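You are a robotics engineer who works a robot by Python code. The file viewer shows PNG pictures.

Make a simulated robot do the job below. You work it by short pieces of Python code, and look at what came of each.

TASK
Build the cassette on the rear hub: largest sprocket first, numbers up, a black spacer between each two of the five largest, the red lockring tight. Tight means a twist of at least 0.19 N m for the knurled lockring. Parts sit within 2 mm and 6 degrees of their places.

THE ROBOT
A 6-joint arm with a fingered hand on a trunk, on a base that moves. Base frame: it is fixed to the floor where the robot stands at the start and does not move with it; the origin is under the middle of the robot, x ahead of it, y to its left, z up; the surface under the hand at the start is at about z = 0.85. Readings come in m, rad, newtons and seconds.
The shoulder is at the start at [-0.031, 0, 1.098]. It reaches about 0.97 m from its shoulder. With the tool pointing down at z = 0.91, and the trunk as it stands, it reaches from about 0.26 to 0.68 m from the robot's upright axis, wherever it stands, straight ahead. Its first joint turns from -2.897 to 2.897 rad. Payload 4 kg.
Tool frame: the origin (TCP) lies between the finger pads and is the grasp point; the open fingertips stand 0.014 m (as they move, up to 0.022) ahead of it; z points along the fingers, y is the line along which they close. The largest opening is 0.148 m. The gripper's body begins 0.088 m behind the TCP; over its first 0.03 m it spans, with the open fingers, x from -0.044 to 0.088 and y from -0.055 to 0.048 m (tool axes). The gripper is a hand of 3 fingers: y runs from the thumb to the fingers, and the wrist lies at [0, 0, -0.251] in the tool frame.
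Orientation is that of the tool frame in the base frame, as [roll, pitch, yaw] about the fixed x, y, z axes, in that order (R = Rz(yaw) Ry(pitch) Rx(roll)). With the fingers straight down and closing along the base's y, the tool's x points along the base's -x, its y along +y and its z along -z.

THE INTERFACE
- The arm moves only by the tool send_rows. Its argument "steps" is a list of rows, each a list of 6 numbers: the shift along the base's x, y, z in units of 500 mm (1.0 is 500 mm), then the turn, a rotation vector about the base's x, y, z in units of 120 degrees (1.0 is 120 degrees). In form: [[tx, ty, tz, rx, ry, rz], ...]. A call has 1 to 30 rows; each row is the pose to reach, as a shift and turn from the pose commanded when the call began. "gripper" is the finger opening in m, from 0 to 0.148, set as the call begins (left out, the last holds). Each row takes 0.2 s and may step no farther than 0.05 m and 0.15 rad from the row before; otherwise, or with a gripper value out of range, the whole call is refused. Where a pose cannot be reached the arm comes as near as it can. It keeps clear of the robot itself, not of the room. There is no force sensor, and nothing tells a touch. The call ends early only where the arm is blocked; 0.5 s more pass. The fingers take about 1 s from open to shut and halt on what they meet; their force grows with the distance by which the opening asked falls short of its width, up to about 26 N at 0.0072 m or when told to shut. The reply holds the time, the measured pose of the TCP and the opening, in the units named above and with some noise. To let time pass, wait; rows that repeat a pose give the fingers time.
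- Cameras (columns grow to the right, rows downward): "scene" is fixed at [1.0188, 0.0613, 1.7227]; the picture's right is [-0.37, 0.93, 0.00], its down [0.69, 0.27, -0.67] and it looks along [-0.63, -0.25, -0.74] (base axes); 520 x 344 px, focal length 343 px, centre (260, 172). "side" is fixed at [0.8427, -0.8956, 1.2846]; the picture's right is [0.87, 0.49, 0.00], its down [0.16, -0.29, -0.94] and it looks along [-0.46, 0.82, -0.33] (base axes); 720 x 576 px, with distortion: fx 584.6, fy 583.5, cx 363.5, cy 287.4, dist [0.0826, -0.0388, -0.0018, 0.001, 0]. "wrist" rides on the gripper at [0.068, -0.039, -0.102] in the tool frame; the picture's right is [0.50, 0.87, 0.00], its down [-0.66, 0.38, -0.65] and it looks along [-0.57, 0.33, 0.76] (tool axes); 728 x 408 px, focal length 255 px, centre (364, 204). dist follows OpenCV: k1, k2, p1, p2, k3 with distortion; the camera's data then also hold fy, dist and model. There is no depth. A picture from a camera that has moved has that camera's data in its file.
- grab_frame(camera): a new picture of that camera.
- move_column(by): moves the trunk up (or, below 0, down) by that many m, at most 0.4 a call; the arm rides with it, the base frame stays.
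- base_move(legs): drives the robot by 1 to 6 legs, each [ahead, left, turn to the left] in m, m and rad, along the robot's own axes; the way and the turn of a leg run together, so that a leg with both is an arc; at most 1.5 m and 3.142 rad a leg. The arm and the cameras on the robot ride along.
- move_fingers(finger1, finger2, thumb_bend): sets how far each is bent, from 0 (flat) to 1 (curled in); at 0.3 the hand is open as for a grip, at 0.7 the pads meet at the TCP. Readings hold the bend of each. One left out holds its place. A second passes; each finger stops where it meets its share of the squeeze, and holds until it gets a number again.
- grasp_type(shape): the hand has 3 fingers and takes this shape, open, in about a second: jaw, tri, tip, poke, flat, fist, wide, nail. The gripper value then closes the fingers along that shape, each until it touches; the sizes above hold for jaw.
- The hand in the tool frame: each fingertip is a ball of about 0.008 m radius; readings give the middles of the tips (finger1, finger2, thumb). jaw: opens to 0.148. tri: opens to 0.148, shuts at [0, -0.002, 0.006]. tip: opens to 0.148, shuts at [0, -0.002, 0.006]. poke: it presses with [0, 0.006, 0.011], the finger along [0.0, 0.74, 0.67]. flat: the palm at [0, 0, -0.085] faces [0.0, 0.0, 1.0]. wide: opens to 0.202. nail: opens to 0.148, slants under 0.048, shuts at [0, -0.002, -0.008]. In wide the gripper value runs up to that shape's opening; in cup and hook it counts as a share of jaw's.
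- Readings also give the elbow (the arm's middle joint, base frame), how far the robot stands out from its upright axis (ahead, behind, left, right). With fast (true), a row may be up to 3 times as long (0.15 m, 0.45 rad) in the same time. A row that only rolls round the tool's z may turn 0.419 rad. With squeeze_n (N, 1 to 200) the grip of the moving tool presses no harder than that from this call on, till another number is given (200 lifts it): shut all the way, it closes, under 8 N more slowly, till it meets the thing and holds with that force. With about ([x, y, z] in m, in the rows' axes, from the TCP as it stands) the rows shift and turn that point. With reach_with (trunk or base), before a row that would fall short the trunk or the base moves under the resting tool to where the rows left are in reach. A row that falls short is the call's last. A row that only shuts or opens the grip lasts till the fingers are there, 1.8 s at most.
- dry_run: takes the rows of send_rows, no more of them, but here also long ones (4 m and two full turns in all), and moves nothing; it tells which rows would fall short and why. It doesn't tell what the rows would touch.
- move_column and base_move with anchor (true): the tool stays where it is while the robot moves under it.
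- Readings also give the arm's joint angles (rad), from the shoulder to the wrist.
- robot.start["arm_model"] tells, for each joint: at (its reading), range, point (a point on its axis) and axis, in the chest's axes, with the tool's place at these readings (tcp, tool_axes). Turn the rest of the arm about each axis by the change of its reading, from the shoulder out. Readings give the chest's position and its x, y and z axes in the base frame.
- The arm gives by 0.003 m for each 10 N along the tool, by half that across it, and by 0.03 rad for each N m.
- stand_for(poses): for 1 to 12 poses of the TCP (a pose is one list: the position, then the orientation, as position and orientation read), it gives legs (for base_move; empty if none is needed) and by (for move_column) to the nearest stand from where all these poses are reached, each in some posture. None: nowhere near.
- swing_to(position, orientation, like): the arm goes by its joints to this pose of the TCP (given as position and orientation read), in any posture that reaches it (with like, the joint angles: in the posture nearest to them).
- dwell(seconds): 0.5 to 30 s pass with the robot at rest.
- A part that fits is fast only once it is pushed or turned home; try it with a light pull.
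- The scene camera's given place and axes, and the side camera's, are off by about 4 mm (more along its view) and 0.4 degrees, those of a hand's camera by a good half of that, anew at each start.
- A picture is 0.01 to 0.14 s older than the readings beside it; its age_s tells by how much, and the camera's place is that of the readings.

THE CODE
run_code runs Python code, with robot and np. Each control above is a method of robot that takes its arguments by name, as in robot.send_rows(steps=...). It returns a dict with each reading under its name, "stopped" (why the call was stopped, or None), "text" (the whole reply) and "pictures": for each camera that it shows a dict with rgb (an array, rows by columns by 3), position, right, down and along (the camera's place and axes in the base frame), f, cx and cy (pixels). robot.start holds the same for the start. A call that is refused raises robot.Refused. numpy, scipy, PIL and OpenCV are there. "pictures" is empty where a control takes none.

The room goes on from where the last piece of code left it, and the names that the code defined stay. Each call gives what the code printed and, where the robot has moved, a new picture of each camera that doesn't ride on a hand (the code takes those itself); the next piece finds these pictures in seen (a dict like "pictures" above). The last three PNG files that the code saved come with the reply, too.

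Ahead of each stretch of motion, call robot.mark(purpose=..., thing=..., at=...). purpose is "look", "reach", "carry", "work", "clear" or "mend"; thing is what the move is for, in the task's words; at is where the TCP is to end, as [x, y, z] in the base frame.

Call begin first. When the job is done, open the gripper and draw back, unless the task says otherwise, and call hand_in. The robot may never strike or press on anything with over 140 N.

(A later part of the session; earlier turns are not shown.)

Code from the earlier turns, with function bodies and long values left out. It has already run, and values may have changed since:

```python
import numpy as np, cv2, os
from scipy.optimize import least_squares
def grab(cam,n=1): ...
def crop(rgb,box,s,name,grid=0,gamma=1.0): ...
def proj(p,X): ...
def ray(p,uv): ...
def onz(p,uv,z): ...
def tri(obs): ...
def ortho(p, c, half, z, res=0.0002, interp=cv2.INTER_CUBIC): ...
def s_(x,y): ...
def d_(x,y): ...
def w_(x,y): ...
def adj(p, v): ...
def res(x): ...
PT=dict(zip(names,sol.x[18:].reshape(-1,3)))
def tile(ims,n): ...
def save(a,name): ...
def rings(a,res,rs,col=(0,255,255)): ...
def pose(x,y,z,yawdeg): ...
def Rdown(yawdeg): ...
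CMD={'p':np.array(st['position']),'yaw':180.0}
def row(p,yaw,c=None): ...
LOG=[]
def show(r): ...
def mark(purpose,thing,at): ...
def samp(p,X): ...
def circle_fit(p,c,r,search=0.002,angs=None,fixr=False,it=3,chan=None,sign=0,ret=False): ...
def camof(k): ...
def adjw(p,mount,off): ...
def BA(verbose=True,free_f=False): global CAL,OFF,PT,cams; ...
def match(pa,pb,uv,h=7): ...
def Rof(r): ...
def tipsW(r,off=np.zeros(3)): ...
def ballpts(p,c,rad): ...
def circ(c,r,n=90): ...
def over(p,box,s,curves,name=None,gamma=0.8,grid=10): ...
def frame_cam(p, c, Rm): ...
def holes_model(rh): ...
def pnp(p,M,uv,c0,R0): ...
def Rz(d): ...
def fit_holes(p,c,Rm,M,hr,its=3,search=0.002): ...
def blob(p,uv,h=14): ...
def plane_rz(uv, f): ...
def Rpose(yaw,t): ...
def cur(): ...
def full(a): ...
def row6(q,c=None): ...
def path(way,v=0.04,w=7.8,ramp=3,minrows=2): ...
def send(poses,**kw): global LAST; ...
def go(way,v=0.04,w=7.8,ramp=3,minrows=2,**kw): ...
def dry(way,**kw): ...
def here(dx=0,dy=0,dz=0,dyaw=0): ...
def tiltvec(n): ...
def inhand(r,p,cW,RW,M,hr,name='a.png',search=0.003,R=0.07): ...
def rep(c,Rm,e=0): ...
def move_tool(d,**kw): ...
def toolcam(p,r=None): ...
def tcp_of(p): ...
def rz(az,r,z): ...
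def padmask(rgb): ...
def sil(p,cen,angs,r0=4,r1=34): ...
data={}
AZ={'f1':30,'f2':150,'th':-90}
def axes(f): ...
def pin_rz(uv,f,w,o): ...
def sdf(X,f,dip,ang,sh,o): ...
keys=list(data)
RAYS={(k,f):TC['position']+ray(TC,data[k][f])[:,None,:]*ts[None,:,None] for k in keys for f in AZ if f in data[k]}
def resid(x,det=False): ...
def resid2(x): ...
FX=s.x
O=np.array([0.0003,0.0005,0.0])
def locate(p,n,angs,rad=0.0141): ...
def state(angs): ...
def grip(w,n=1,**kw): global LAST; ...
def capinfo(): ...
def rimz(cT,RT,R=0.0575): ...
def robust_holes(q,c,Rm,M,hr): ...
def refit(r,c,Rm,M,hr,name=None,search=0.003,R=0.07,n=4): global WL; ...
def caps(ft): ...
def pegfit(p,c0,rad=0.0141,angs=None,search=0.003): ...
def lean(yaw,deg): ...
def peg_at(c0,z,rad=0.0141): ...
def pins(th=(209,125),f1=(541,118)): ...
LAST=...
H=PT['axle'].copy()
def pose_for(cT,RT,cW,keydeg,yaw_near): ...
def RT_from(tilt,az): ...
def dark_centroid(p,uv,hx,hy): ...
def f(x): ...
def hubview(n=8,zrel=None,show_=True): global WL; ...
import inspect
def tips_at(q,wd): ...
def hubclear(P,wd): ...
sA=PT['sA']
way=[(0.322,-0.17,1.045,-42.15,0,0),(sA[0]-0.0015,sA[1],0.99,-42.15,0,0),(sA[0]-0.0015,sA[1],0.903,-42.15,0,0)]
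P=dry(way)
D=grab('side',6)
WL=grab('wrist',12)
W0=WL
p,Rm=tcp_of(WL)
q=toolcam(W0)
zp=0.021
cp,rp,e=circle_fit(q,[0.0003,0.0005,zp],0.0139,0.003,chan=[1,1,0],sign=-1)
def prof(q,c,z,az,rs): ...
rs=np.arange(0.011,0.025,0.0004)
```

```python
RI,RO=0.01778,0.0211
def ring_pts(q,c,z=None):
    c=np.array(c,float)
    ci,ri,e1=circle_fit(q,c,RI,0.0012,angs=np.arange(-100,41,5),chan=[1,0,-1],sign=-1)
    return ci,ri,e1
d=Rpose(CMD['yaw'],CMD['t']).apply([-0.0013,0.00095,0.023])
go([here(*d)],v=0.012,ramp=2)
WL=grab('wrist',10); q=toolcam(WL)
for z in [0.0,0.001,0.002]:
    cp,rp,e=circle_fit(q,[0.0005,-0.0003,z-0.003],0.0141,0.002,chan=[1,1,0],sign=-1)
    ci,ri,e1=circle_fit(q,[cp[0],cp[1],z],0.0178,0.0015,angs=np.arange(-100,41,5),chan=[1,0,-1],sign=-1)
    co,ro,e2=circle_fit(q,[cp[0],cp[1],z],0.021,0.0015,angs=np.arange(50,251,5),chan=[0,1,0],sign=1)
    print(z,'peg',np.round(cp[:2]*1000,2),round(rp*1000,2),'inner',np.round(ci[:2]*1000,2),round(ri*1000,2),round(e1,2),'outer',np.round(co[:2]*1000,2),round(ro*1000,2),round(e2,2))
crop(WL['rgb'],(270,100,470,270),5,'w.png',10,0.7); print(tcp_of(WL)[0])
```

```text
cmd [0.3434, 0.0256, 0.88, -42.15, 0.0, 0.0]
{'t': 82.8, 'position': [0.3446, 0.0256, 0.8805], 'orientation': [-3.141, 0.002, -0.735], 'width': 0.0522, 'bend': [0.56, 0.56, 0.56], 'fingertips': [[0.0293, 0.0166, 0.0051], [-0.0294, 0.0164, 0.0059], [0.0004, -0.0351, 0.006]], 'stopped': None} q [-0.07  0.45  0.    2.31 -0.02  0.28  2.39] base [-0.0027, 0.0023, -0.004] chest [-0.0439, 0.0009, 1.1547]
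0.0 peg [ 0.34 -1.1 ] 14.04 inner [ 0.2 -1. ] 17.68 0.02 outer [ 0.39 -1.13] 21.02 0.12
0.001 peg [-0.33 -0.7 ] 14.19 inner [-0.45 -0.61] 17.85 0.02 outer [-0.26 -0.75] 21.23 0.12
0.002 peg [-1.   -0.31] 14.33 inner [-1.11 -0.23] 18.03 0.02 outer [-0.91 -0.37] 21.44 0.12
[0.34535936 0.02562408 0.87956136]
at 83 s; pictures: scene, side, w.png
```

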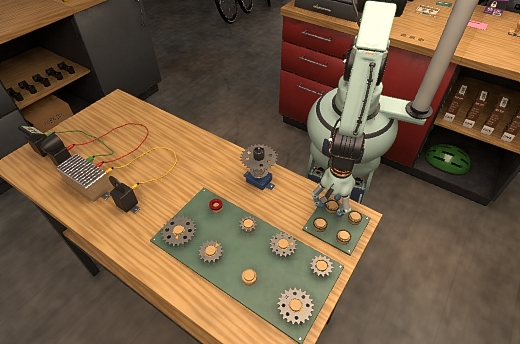

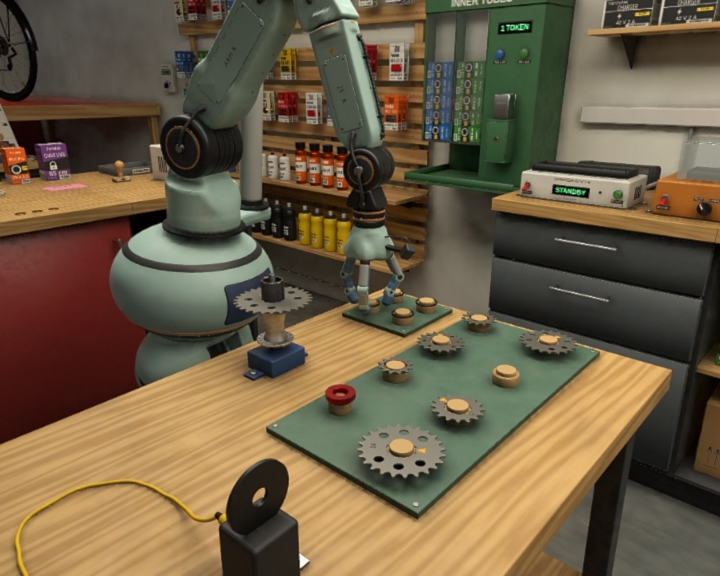

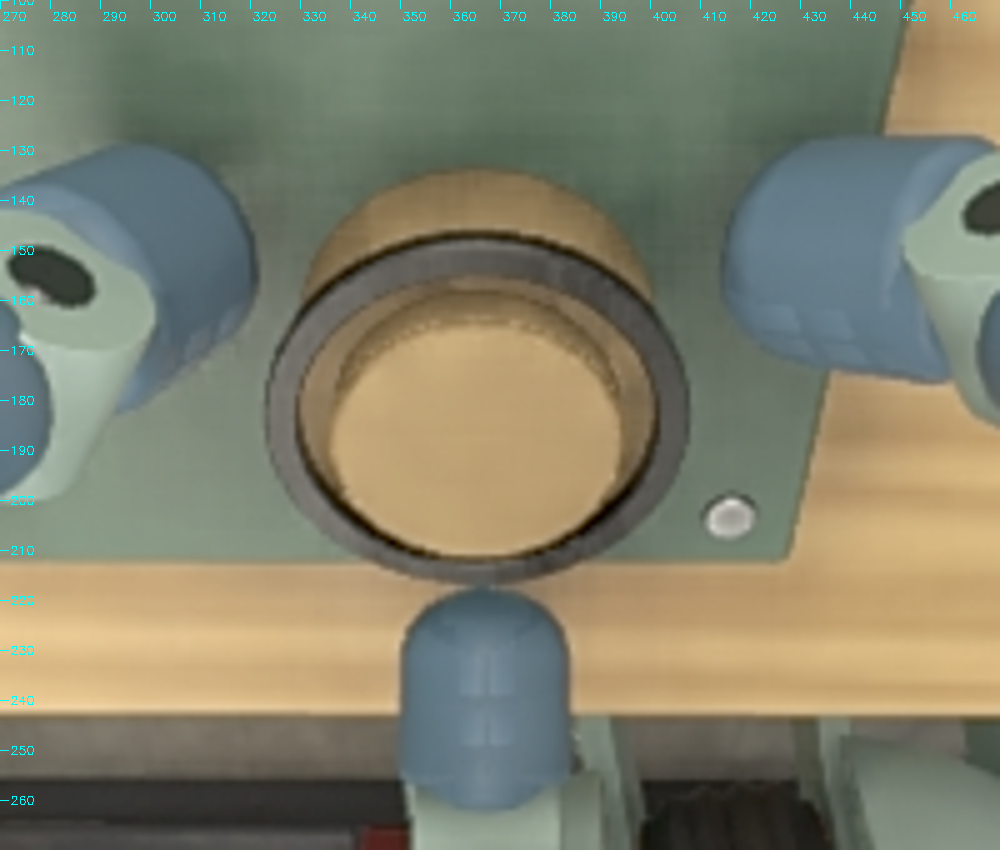

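```python
grip(0.033,squeeze_n=10)
def ringfit(q,c0,tilt0=(0,0),name=None,verbose=True,near=True,ch_in=[1,1,1],ch_out=[1,1,1],far_angs=None):
    # pose of the ring's top face from its inner (near side) and outer (far side) edges
    c=np.array(c0,float); tl=np.array(tilt0,float)
    for it in range(3):
        Rm=RT_from(tl,-30); qq=frame_cam(q,c,Rm)   # x of the ring frame points to the camera
        s_=0.0014 if it==0 else 0.0008
        _,_,_,pi=circle_fit(qq,[0,0,0],RI,s_,angs=np.arange(-75,76,5),chan=ch_in,sign=-1,it=1,ret=True)
        _,_,_,po=circle_fit(qq,[0,0,0],RO,s_,angs=np.r_[95:165:5,200:266:5] if far_angs is None else far_angs,chan=ch_out,sign=1,it=1,ret=True)
        uv=proj(qq,np.c_[np.r_[pi,po],np.zeros(len(pi)+len(po))]); rr=np.r_[[RI]*len(pi),[RO]*len(po)]
        def f(x):
            g=frame_cam(q,x[:3],RT_from(x[3:],-30)); return np.r_[(np.linalg.norm(onz(g,uv,0)[:,:2],axis=1)-rr)*1000,(x[3:]-np.array(tilt0))*0.03]
        s=least_squares(f,np.r_[c,tl],loss='cauchy',f_scale=0.1,x_scale=[.001]*3+[1,1]); c=s.x[:3]; tl=s.x[3:]
    if verbose: print('ring',np.round(c*1000,2),'tilt',np.round(tl,2),'err',round(float(np.median(np.abs(s.fun))),3))
    if name:
        qq=frame_cam(q,c,RT_from(tl,-30)); save(rings(ortho(qq,(0,0),0.035,0,0.00007),0.00007,[RI,RO]),name)
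    return c,tl
ringfit(toolcam(W0),[-0.0008,0.0006,0.024])
W1=WL; ringfit(toolcam(W1),[0,-0.0008,0.0006])
WL=grab('wrist',10); q=toolcam(WL)
cS,tS=ringfit(q,[0.0003,-0.0004,0.0006],name='r.png')
crop(WL['rgb'],(270,100,470,270),5,'w.png',10,0.7)
```

```text
{'t': 84.1, 'position': [0.3447, 0.0255, 0.8808], 'orientation': [-3.141, 0.002, -0.735], 'width': 0.0377, 'bend': [0.63, 0.62, 0.6], 'fingertips': [[0.02, 0.0109, 0.0041], [-0.0206, 0.0125, 0.0038], [0.0002, -0.0246, 0.0048]], 'stopped': None} q [-0.07  0.45  0.    2.31 -0.02  0.28  2.39] base [-0.0027, 0.0023, -0.004] chest [-0.0439, 0.0009, 1.1547]
ring [-1.    0.81 24.05] tilt [ 0.74 -0.47] err 0.053
ring [-0.38 -0.66  0.76] tilt [ 0.53 -0.68] err 0.072
ring [ 3.77 -2.45 -5.13] tilt [ 5.03 -3.55] err 0.21
at 84 s; pictures: scene, side, r.png, w.png
```

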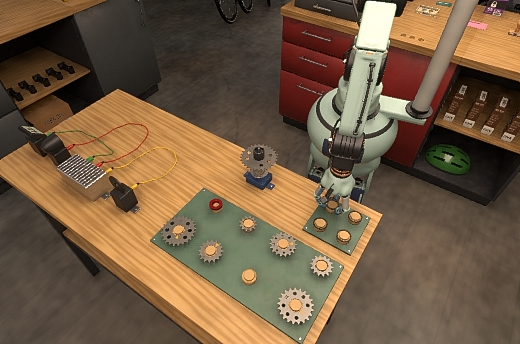

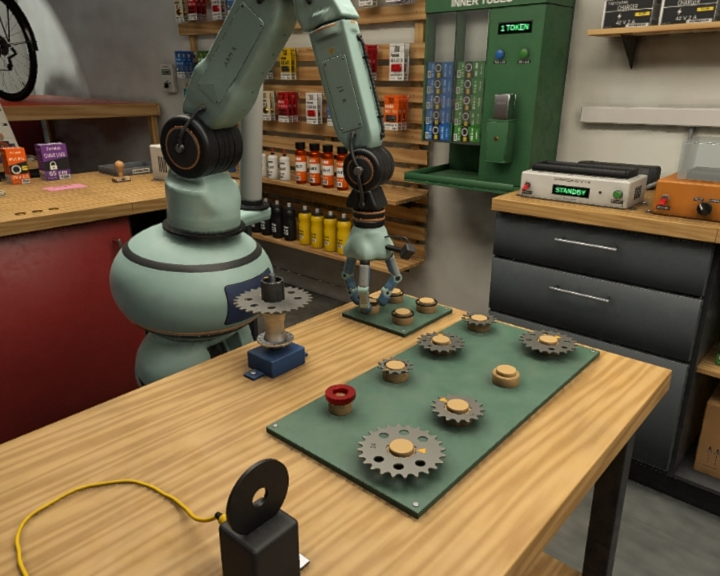

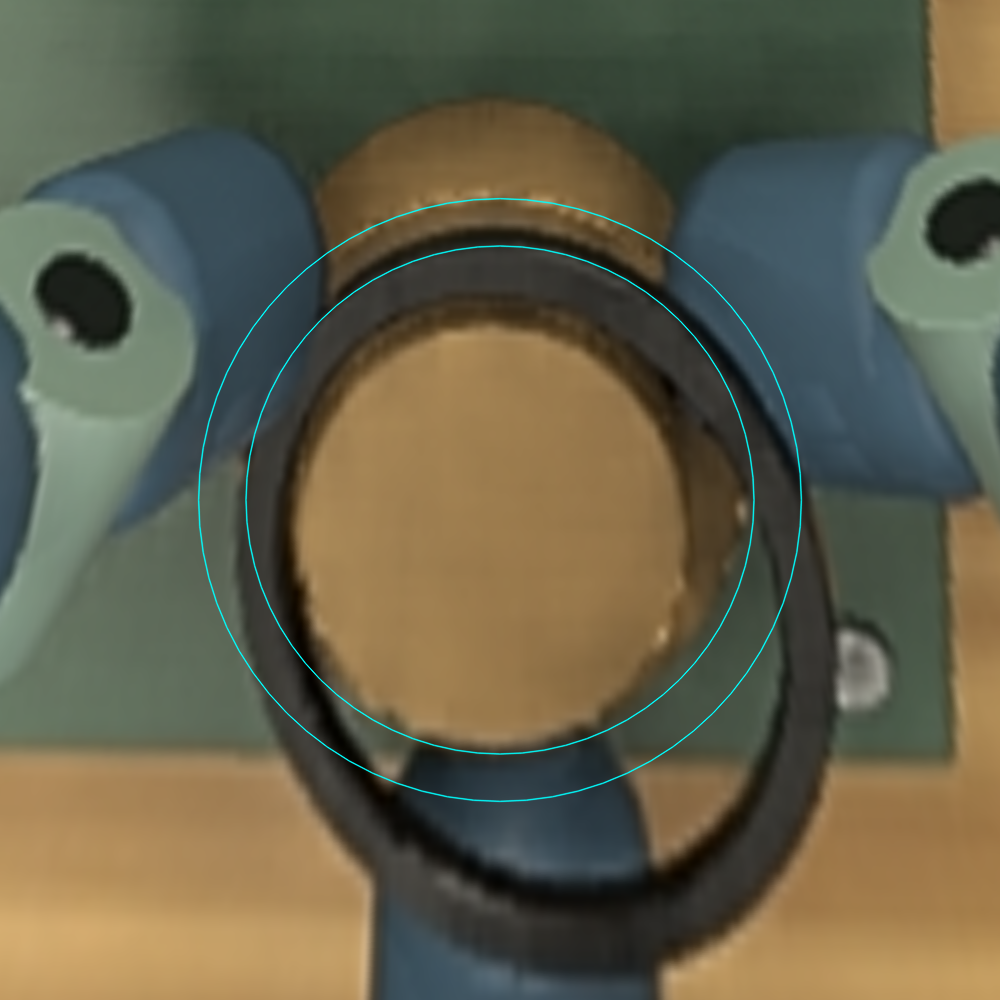

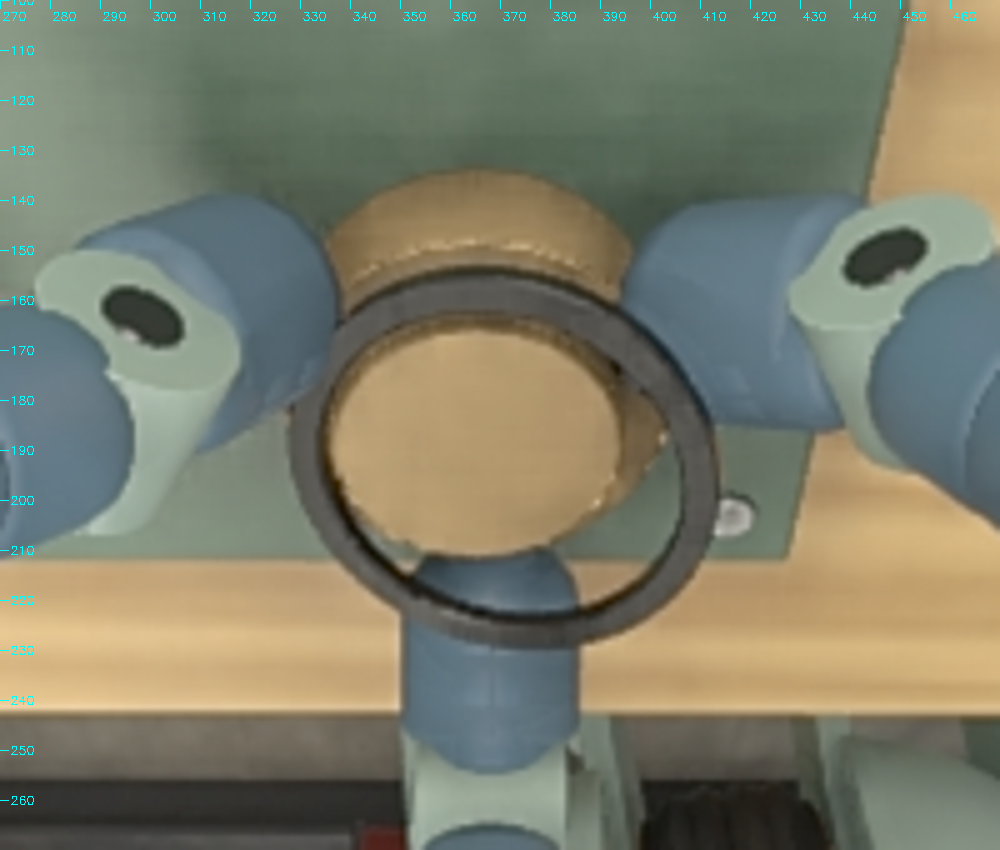

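```python
def ballc(q,c,r):
    d=c-q['position']; L=np.linalg.norm(d); d/=L; u=np.cross(d,[0,0,1]); u/=np.linalg.norm(u); v=np.cross(d,u); t=np.linspace(0,2*np.pi,50)
    rr=r*np.sqrt(1-(r/L)**2); return c-d*r*r/L+rr*(np.cos(t)[:,None]*u+np.sin(t)[:,None]*v)
W2=WL
ft_open=[[0.0293, 0.0166, 0.0051], [-0.0294, 0.0164, 0.0059], [0.0004, -0.0351, 0.006]]
q1=toolcam(W1); q2=toolcam(W2)
over(q1,np.array((260,110,480,270)),5,[ballc(q1,c,0.008) for c in caps(ft_open)]+[circ([-0.0004,-0.0007,0.0035],0.019)],'a.png')
over(q2,np.array((260,110,480,270)),5,[ballc(q2,c,0.008) for c in caps(LAST['fingertips'])]+[circ([-0.0004,-0.0007,0.0035],0.019)],'b.png')
print(LAST['text'])
D=grab('side',10); crop(D['rgb'],(335,255,410,325),13,'d.png',10,0.7)
```

```text
t: 84.1
position: [0.3447, 0.0255, 0.8808]
orientation: [-3.141, 0.002, -0.735]
width: 0.0377
shape: jaw
bend: [0.63, 0.62, 0.6]
fingertips: [[0.02, 0.0109, 0.0041], [-0.0206, 0.0125, 0.0038], [0.0002, -0.0246, 0.0048]]
joint angles: [-0.068, 0.447, 0.0, 2.309, -0.016, 0.284, 2.388]
elbow: [0.2154, 0.0107, 1.4499]
joints allow a turn about the tool's z of: [0.524, -5.411]
trunk travel left (down, up): [-0.3, 0.017]
robot x, y, heading: [-0.0027, 0.0023, -0.004]
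stands out: [0.452, 0.26, 0.357, 0.26]
chest position: [-0.0439, 0.0009, 1.1547]
chest axes: [[0.995, 0.0, -0.1001], [0.0, 1.0, 0.0], [0.1001, 0.0, 0.995]]
at 84 s; pictures: a.png, b.png, d.png
```

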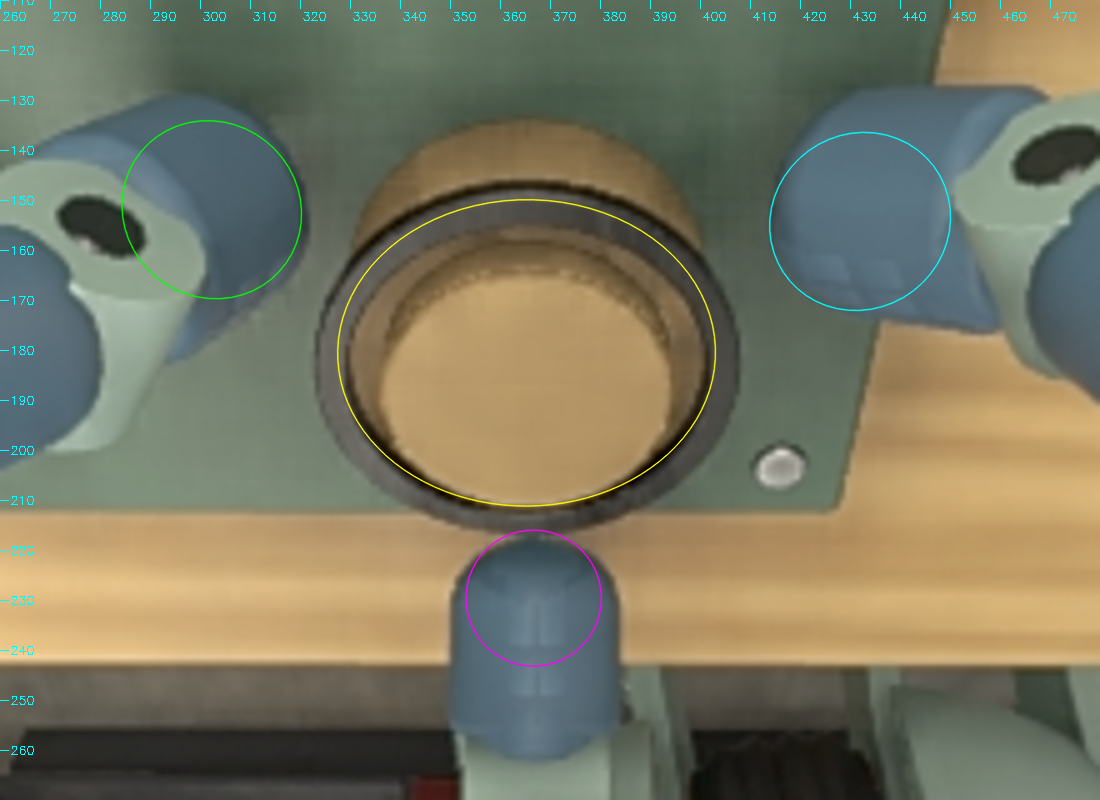

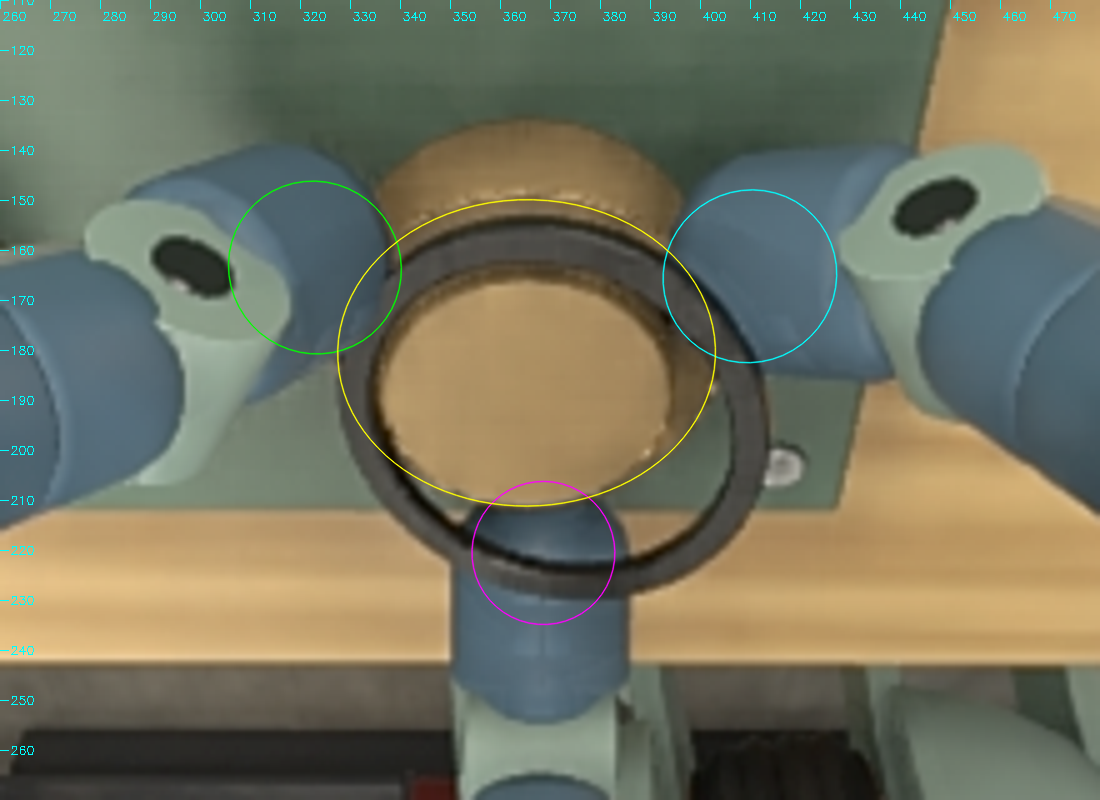

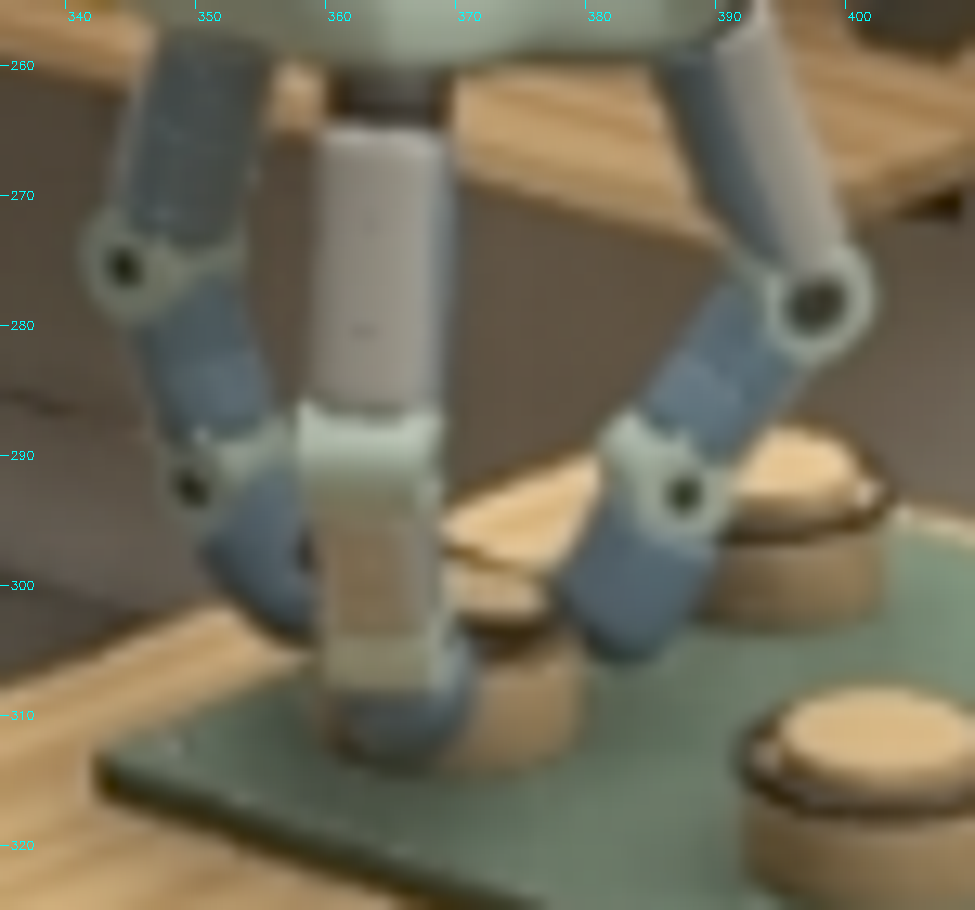

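```python
def ring_from_uv(q,uv_in,uv_out,c0,t0):
    uv=np.r_[uv_in,uv_out]; rr=np.r_[[RI]*len(uv_in),[RO]*len(uv_out)]
    def f(x):
        g=frame_cam(q,x[:3],RT_from(x[3:],-30)); return (np.linalg.norm(onz(g,uv,0)[:,:2],axis=1)-rr)*1000
    s=least_squares(f,np.r_[c0,t0],x_scale=[.001]*3+[1,1]); return s.x[:3],s.x[3:],np.abs(s.fun).mean()
px=lambda L:np.array(L)/5+[270,100]
uin=px([(490,311),(570,325),(640,375),(380,345),(683,500)]); uout=px([(720,490),(690,590),(540,648),(400,615),(310,520),(288,420),(480,272)])
for t0 in [(10,10),(-10,10),(10,-10),(20,-20),(-20,20)]:
    c,t,e=ring_from_uv(q2,uin,uout,[0,0,-0.004],t0); print(np.round(c*1000,1),np.round(t,1),round(e,2))
for c,r in LOG:
    ft=np.array(r['fingertips']); print(r['t'],r['width'],r['bend'],np.round(np.linalg.norm(ft[:,:2],axis=1)*1000,1),np.round(ft[:,2]*1000,1),round(2*(np.linalg.norm(ft[:,:2],axis=1).mean()*1000-8),1))
```

```text
[ 0.2  1.5 -5.7] [ 0.8 13.9] 0.25
[ 0.2  1.5 -5.7] [ 0.8 13.9] 0.25
[ 0.2  1.5 -5.7] [ 0.8 13.9] 0.25
[ 0.2  1.5 -5.7] [ 0.8 13.9] 0.25
[ 0.2  1.5 -5.7] [ 0.8 13.9] 0.25
4.8 0.1349 [0.33, 0.33, 0.34] [76.  76.1 76. ] [5.4 6.9 6.1] 136.1
6.0 0.1349 [0.33, 0.33, 0.34] [76.  76.1 76. ] [5.4 6.9 6.1] 136.1
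6.5 0.1349 [0.33, 0.33, 0.34] [76.  76.1 76. ] [5.4 6.9 6.1] 136.1
8.4 0.0918 [0.46, 0.46, 0.43] [52.1 51.9 60.3] [5.2 4.  5.6] 93.5
9.7 0.1201 [0.37, 0.37, 0.38] [68.1 68.1 68.6] [6.1 5.2 5.9] 120.5
12.6 0.1254 [0.36, 0.36, 0.36] [72.  71.9 71.9] [5.4 5.8 6.5] 127.8
13.7 0.1254 [0.36, 0.36, 0.36] [72.  71.9 71.9] [5.4 5.8 6.5] 127.8
15.0 0.1127 [0.4, 0.4, 0.39] [64.4 63.8 63.2] [5.4 5.9 7.1] 111.6
15.7 0.1057 [0.44, 0.44, 0.41] [56.2 57.  62.1] [7.2 6.5 7.3] 100.9
16.8 0.1213 [0.37, 0.37, 0.37] [69.5 69.2 67.6] [5.4 6.5 5.6] 121.6
19.3 0.1226 [0.37, 0.37, 0.37] [69.5 70.3 69.7] [5.4 6.  5.8] 123.7
19.9 0.1223 [0.37, 0.37, 0.37] [69.5 69.5 69.7] [5.4 6.1 5.8] 123.2
20.6 0.1149 [0.39, 0.39, 0.38] [66.  65.5 64.7] [5.5 5.4 6.2] 114.8
21.9 0.1059 [0.42, 0.43, 0.41] [59.2 58.4 62.4] [7.2 6.  5.9] 104.0
22.8 0.1136 [0.39, 0.39, 0.4] [66.2 66.2 65.7] [6.  5.6 5.7] 116.0
24.1 0.0984 [0.44, 0.44, 0.43] [54.9 56.9 58.9] [5.9 6.2 5.8] 97.8
25.4 0.099 [0.43, 0.43, 0.44] [58.7 58.  58.9] [5.8 6.3 5.8] 101.1
26.9 0.1007 [0.43, 0.43, 0.43] [57.5 59.  59.4] [6.1 5.9 6.3] 101.3
28.6 0.1285 [0.36, 0.35, 0.35] [72.  72.5 71.9] [6.  6.3 5.9] 128.3
28.9 0.1285 [0.36, 0.35, 0.35] [72.  72.5 71.9] [6.  6.3 5.9] 128.3
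31.0 0.1097 [0.41, 0.4, 0.41] [62.1 62.1 65.3] [6.1 5.8 6.4] 110.3
32.1 0.1125 [0.4, 0.39, 0.4] [63.5 65.4 65.3] [5.8 6.1 6.4] 113.5
32.9 0.1236 [0.37, 0.36, 0.37] [68.7 70.5 68.5] [5.6 5.9 6. ] 122.4
33.7 0.1235 [0.37, 0.37, 0.37] [68.7 69.3 70.1] [5.6 6.4 6.1] 122.7
34.0 0.1235 [0.37, 0.37, 0.37] [68.7 69.3 70.1] [5.6 6.4 6.1] 122.7
35.2 0.1115 [0.4, 0.41, 0.39] [61.6 61.7 64.7] [6.2 5.8 5.7] 109.3
36.3 0.1063 [0.41, 0.42, 0.42] [60.8 60.1 58.5] [6.3 5.4 7.2] 103.6
38.8 0.1214 [0.37, 0.36, 0.38] [69.6 70.5 69.8] [5.7 5.7 5.8] 124.0
39.9 0.1218 [0.37, 0.36, 0.37] [69.6 70.5 69.8] [5.7 5.7 5.8] 124.0
40.8 0.1122 [0.41, 0.4, 0.39] [62.3 63.4 65.8] [5.6 6.4 6.2] 111.7
41.9 0.1103 [0.41, 0.4, 0.4] [62.3 63.4 65.2] [5.6 6.4 6.4] 111.3
48.2 0.1229 [0.36, 0.37, 0.37] [69.7 68.8 68.9] [5.5 5.9 5.6] 122.3
48.9 0.1226 [0.37, 0.37, 0.37] [69.3 68.8 68.9] [6.4 5.9 5.6] 122.0
50.0 0.113 [0.4, 0.4, 0.39] [63.9 63.5 64.7] [6.2 6.4 6.1] 112.0
51.1 0.1139 [0.4, 0.4, 0.39] [64.6 63.9 65.9] [6.2 6.  6.1] 113.6
54.4 0.1208 [0.38, 0.38, 0.38] [68.3 68.2 68.7] [6.8 6.4 5.9] 120.8
55.1 0.121 [0.38, 0.37, 0.38] [68.3 68.2 68.7] [6.8 6.4 5.9] 120.8
56.0 0.1134 [0.4, 0.4, 0.39] [63.1 63.1 64.7] [5.6 6.  7.9] 111.2
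57.1 0.1097 [0.4, 0.41, 0.41] [62.9 63.1 63.1] [5.8 6.  6.5] 110.1
71.2 0.1098 [0.4, 0.41, 0.41] [62.9 62.1 63.1] [5.8 6.3 6.5] 109.4
72.1 0.1098 [0.4, 0.41, 0.41] [62.9 62.1 63.1] [5.8 6.3 6.5] 109.4
72.9 0.1098 [0.4, 0.41, 0.41] [62.9 62.1 63.1] [5.8 6.3 6.5] 109.4
74.0 0.1098 [0.4, 0.41, 0.41] [63.  62.1 63.7] [5.7 6.3 6.9] 109.9
76.0 0.1095 [0.4, 0.41, 0.41] [62.5 62.1 62.8] [6.3 6.3 5.8] 108.9
76.7 0.1095 [0.4, 0.41, 0.41] [62.5 62.1 62.8] [6.3 6.3 5.8] 108.9
78.0 0.1237 [0.37, 0.37, 0.37] [69.4 69.4 69.8] [5.6 6.3 6.6] 123.0
79.3 0.1238 [0.37, 0.37, 0.37] [69.4 69.3 69.8] [5.6 6.4 6.6] 123.0
81.9 0.0522 [0.56, 0.56, 0.56] [33.7 33.7 35.1] [5.1 5.9 6. ] 52.3
82.8 0.0522 [0.56, 0.56, 0.56] [33.7 33.7 35.1] [5.1 5.9 6. ] 52.3
84.1 0.0377 [0.63, 0.62, 0.6] [22.8 24.1 24.6] [4.1 3.8 4.8] 31.6
at 84 s; pictures: none, as the robot has not moved
```

```python
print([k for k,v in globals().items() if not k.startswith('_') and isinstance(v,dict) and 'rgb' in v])
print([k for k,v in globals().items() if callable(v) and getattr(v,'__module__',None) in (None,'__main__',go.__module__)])
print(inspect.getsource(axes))
def onplane(q,uv,f,off):
    er,et=axes(f); d=ray(q,uv)[0]; s=np.sign((q['position']-O)@et); t=(s*off-(q['position']-O)@et)/(d@et); X=q['position']+t*d-O
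    return np.round([X@er*1000,X[2]*1000],1)
for nm,qq,uvs in [('open',q1,{'th':[(280,155),(187,181)],'f1':[(472,141),(546,181)]}),('closed',q2,{'th':[(298.5,163)],'f1':[(447,151)]})]:
    for f in uvs:
        for uv in uvs[f]:
            c=dark_centroid(qq,uv,13,10)
            print(nm,f,np.round(c,1),[onplane(qq,c,f,o).tolist() for o in (0.009,0.010,0.011)])
save(W2['rgb'],'w.png')
```

```text
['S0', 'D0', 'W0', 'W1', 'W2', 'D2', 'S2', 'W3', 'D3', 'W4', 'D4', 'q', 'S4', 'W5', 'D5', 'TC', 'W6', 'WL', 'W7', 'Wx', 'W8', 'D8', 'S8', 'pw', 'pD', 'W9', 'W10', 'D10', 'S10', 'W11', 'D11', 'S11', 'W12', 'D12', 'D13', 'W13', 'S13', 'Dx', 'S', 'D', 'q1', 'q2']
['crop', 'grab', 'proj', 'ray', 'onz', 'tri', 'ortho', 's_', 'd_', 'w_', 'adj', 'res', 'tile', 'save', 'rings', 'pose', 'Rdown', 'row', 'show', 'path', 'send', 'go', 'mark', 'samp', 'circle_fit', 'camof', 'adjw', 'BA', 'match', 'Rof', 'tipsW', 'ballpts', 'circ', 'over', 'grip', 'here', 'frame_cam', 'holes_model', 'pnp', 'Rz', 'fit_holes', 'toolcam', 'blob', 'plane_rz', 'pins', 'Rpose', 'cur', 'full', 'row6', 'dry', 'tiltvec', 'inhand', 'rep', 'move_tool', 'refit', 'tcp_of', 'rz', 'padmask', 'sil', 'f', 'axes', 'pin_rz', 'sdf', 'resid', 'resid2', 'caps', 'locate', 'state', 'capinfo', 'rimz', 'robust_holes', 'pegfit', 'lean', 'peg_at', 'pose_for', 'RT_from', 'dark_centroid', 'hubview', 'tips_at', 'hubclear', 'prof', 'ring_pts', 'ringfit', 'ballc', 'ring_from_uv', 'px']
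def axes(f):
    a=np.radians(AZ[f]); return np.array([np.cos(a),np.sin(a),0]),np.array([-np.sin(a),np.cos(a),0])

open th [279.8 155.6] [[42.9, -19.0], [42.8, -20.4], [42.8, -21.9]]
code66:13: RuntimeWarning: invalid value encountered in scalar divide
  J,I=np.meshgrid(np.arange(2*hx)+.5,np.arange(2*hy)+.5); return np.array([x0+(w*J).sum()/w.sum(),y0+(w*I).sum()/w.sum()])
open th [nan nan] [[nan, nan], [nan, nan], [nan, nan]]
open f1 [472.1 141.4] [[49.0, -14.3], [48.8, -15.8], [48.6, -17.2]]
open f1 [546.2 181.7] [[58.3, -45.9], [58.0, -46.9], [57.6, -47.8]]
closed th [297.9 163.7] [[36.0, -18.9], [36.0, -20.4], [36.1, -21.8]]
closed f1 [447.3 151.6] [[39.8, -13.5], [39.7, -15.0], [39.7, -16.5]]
at 84 s; pictures: w.png
```

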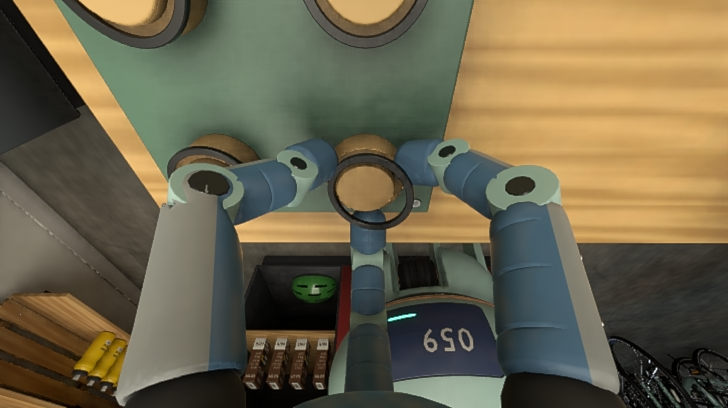

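```python
a=crop(W1['rgb'],(395,115,485,195),11,None,10,0.6); b=crop(W2['rgb'],(375,125,465,205),11,None,10,0.6)
save(a,'a.png'); save(b,'b.png')
crop(W2['rgb'],(275,125,365,215),11,'c.png',10,0.6)
```

```text
at 84 s; pictures: a.png, b.png, c.png
```

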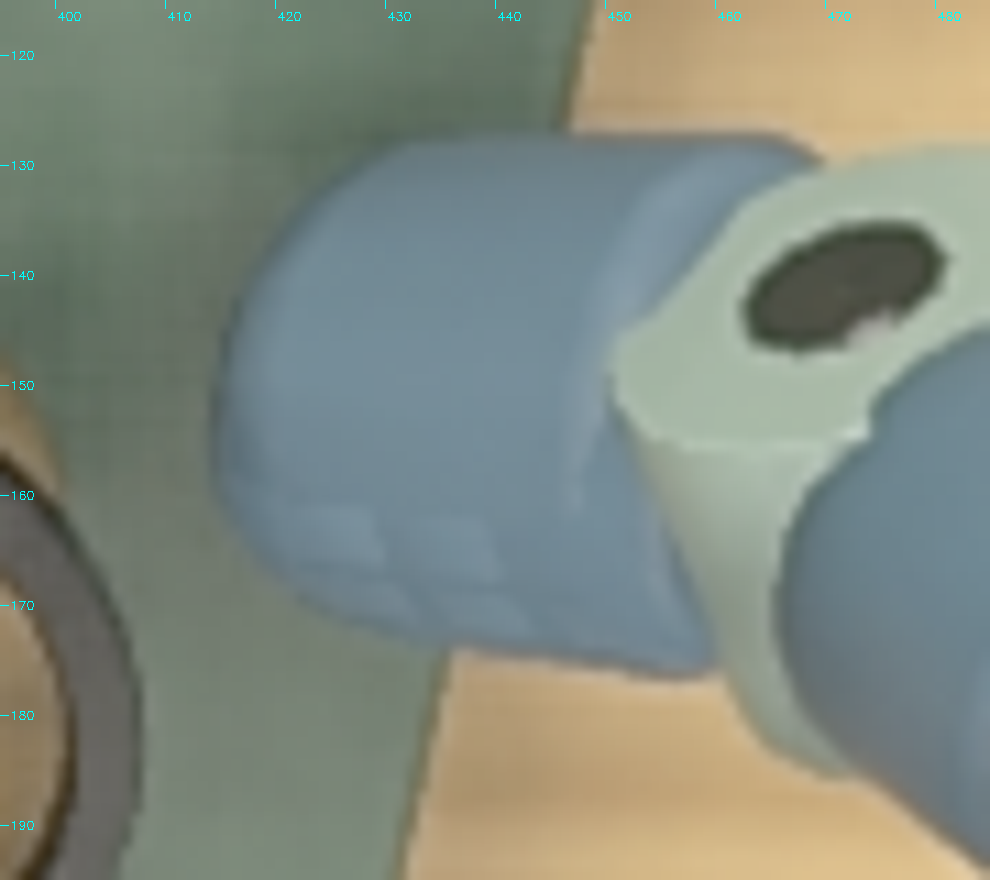

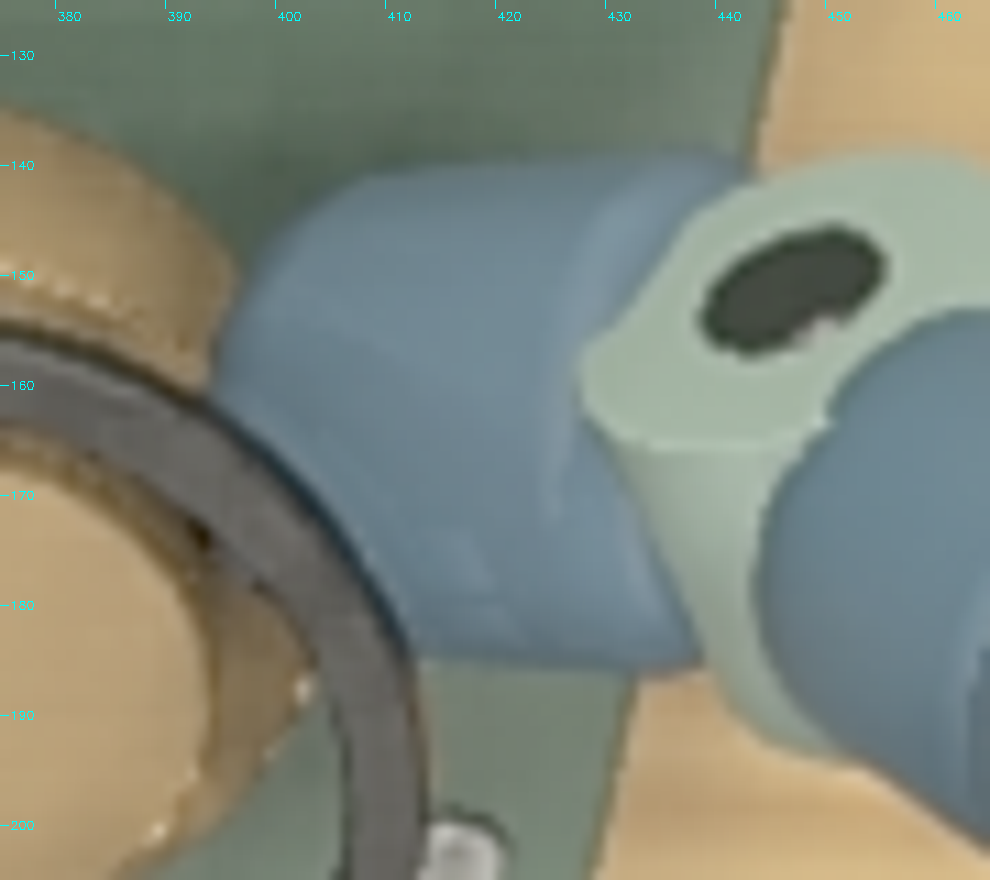

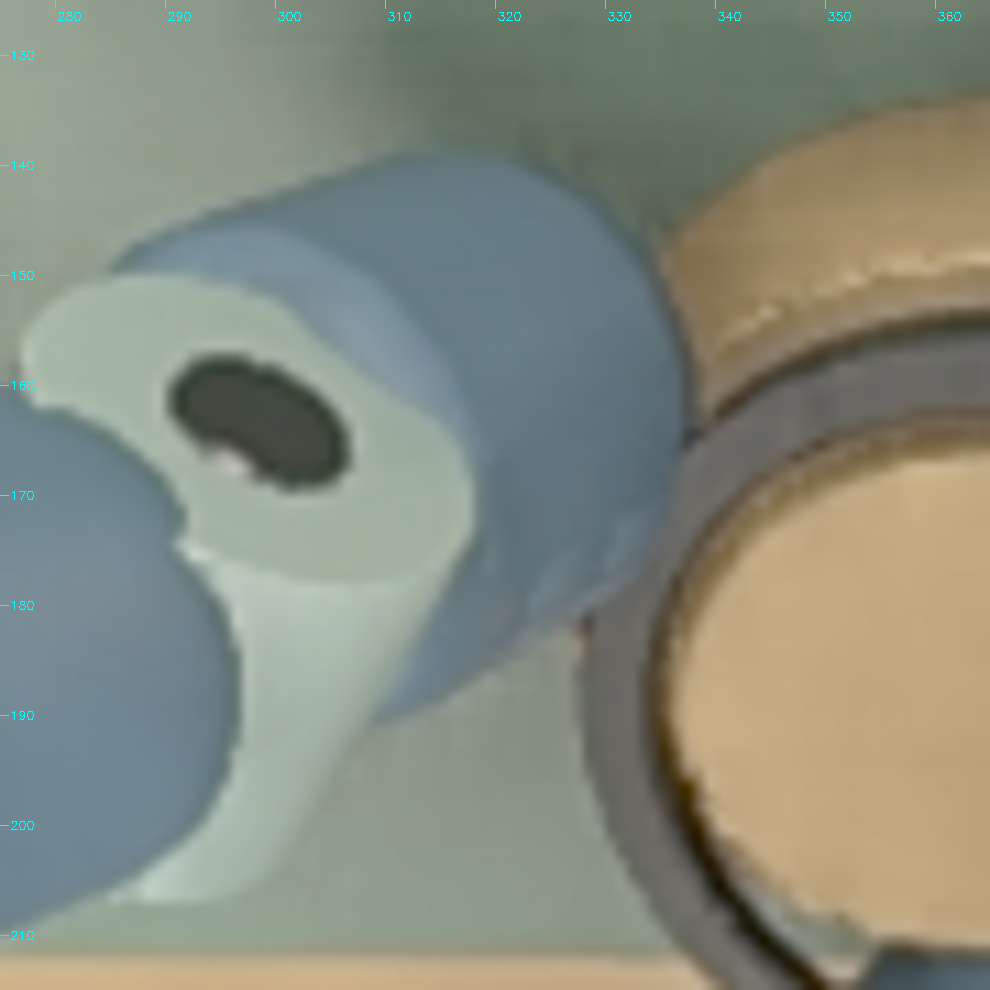

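```python
print(np.round(FX[:7]*1000,2),np.round(np.degrees(FX[7:]),1),keys,AZ)
for k in keys: print(k,{a:(np.round(b,1).tolist() if not isinstance(b,dict) else 'pic') for a,b in data[k].items() if 'pin' in a})
print({k:v.shape for k,v in RAYS.items()})
TC=toolcam(W1)
S_={}
for f,cen,angs in [('f1',(434,152),np.arange(70,291,6)),('th',(303,152),np.r_[-130:75:6]),('f2',(367,234),np.r_[160:381:6])]:
    S_[f]=sil(W1,cen,angs)
a=crop(W1['rgb'],(260,110,480,270),5,None,10,0.7)
for f in S_:
    for u in S_[f]: cv2.circle(a,(int((u[0]-260)*5),int((u[1]-110)*5)),2,(255,0,0),-1)
save(a,'a.png')
```

```text
[10.31 -4.39 26.77  9.66  5.87  0.29  0.51] [ 14.8  12.3   0.8   2.3 -13.4  -1.3  -8.    3.1 -25.2  -2.8] ['W0', 'W2', 'W5', 'W7', 'W8'] {'f1': 30, 'f2': 150, 'th': -90}
W0 {'pin_th': [169.0, 107.3], 'pin_f1': [568.3, 107.4]}
W2 {'pin_th': [176.5, 112.4], 'pin_f1': [565.5, 110.5]}
W5 {'pin_th': [199.3, 121.4], 'pin_f1': [551.6, 114.7]}
W7 {'pin_th': [190.8, 117.7], 'pin_f1': [557.1, 112.9]}
W8 {'pin_th': [218.5, 128.1], 'pin_f1': [524.2, 123.8]}
{('W0', 'f1'): (40, 500, 3), ('W0', 'f2'): (22, 500, 3), ('W0', 'th'): (40, 500, 3), ('W2', 'f1'): (40, 500, 3), ('W2', 'f2'): (22, 500, 3), ('W2', 'th'): (40, 500, 3), ('W5', 'f1'): (39, 500, 3), ('W5', 'th'): (40, 500, 3), ('W7', 'f1'): (40, 500, 3), ('W7', 'f2'): (22, 500, 3), ('W7', 'th'): (40, 500, 3), ('W8', 'f1'): (45, 500, 3), ('W8', 'f2'): (22, 500, 3), ('W8', 'th'): (40, 500, 3)}
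at 84 s; pictures: a.png
```

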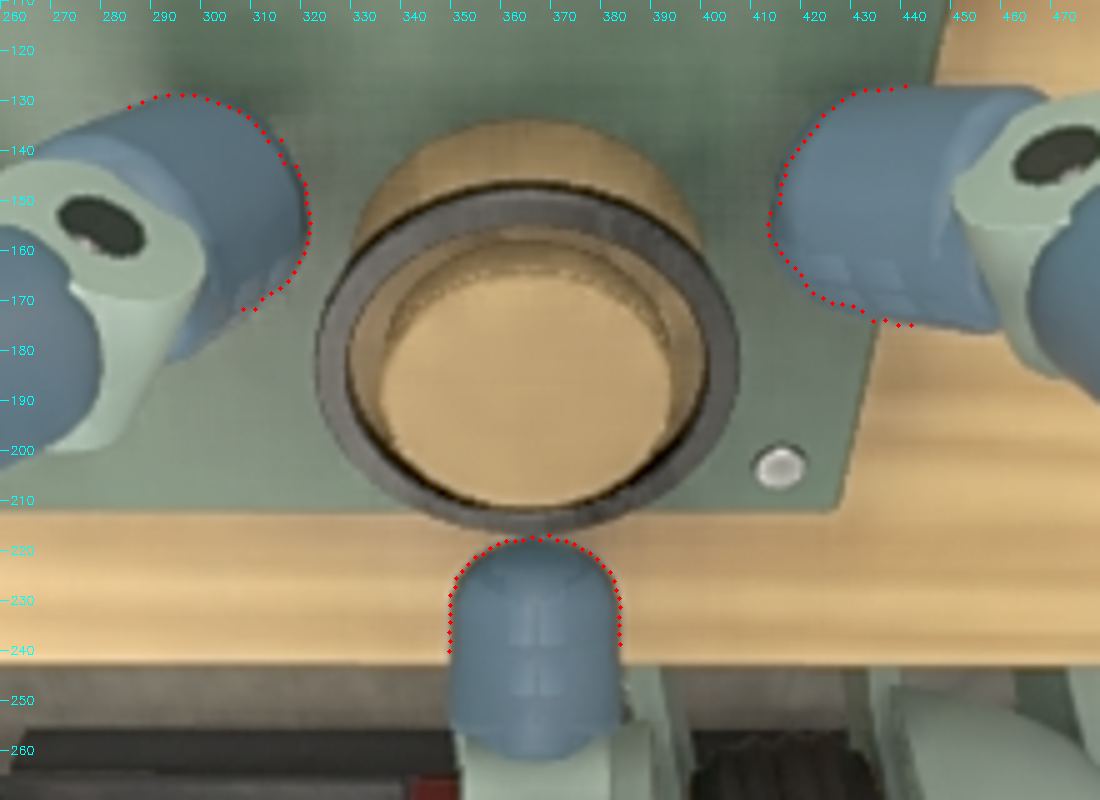

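```python
mark('mend','black spacer',here(dz=0.0016))
go([here(dz=0.0016)],v=0.001,gripper=0.049,minrows=3)
WL=grab('wrist',10); q=toolcam(WL)
cp=peg_at(np.array([0,-0.0007]),-0.0008)
cS,tS=ringfit(q,[cp[0],cp[1],0.0023],name='r.png')
crop(WL['rgb'],(270,100,470,270),5,'w.png',10,0.7); print(tcp_of(WL)[0])
```

```text
cmd [0.3434, 0.0256, 0.8816, -42.15, 0.0, 0.0]
{'t': 85.7, 'position': [0.3453, 0.0251, 0.8812], 'orientation': [-3.141, 0.002, -0.735], 'width': 0.0486, 'bend': [0.57, 0.57, 0.57], 'fingertips': [[0.0269, 0.0164, 0.0059], [-0.0287, 0.0159, 0.0057], [0.0004, -0.0322, 0.0064]], 'stopped': None} q [-0.07  0.44  0.    2.31 -0.01  0.29  2.39] base [-0.0027, 0.0023, -0.004] chest [-0.0439, 0.0009, 1.1547]
peg [-0.04 -1.2  -0.8 ] 14.62 0.36
ring [-0.55 -1.06  4.43] tilt [3.23 2.26] err 0.283
[0.34571631 0.0247425  0.88058902]
at 86 s; pictures: scene, side, r.png, w.png
```

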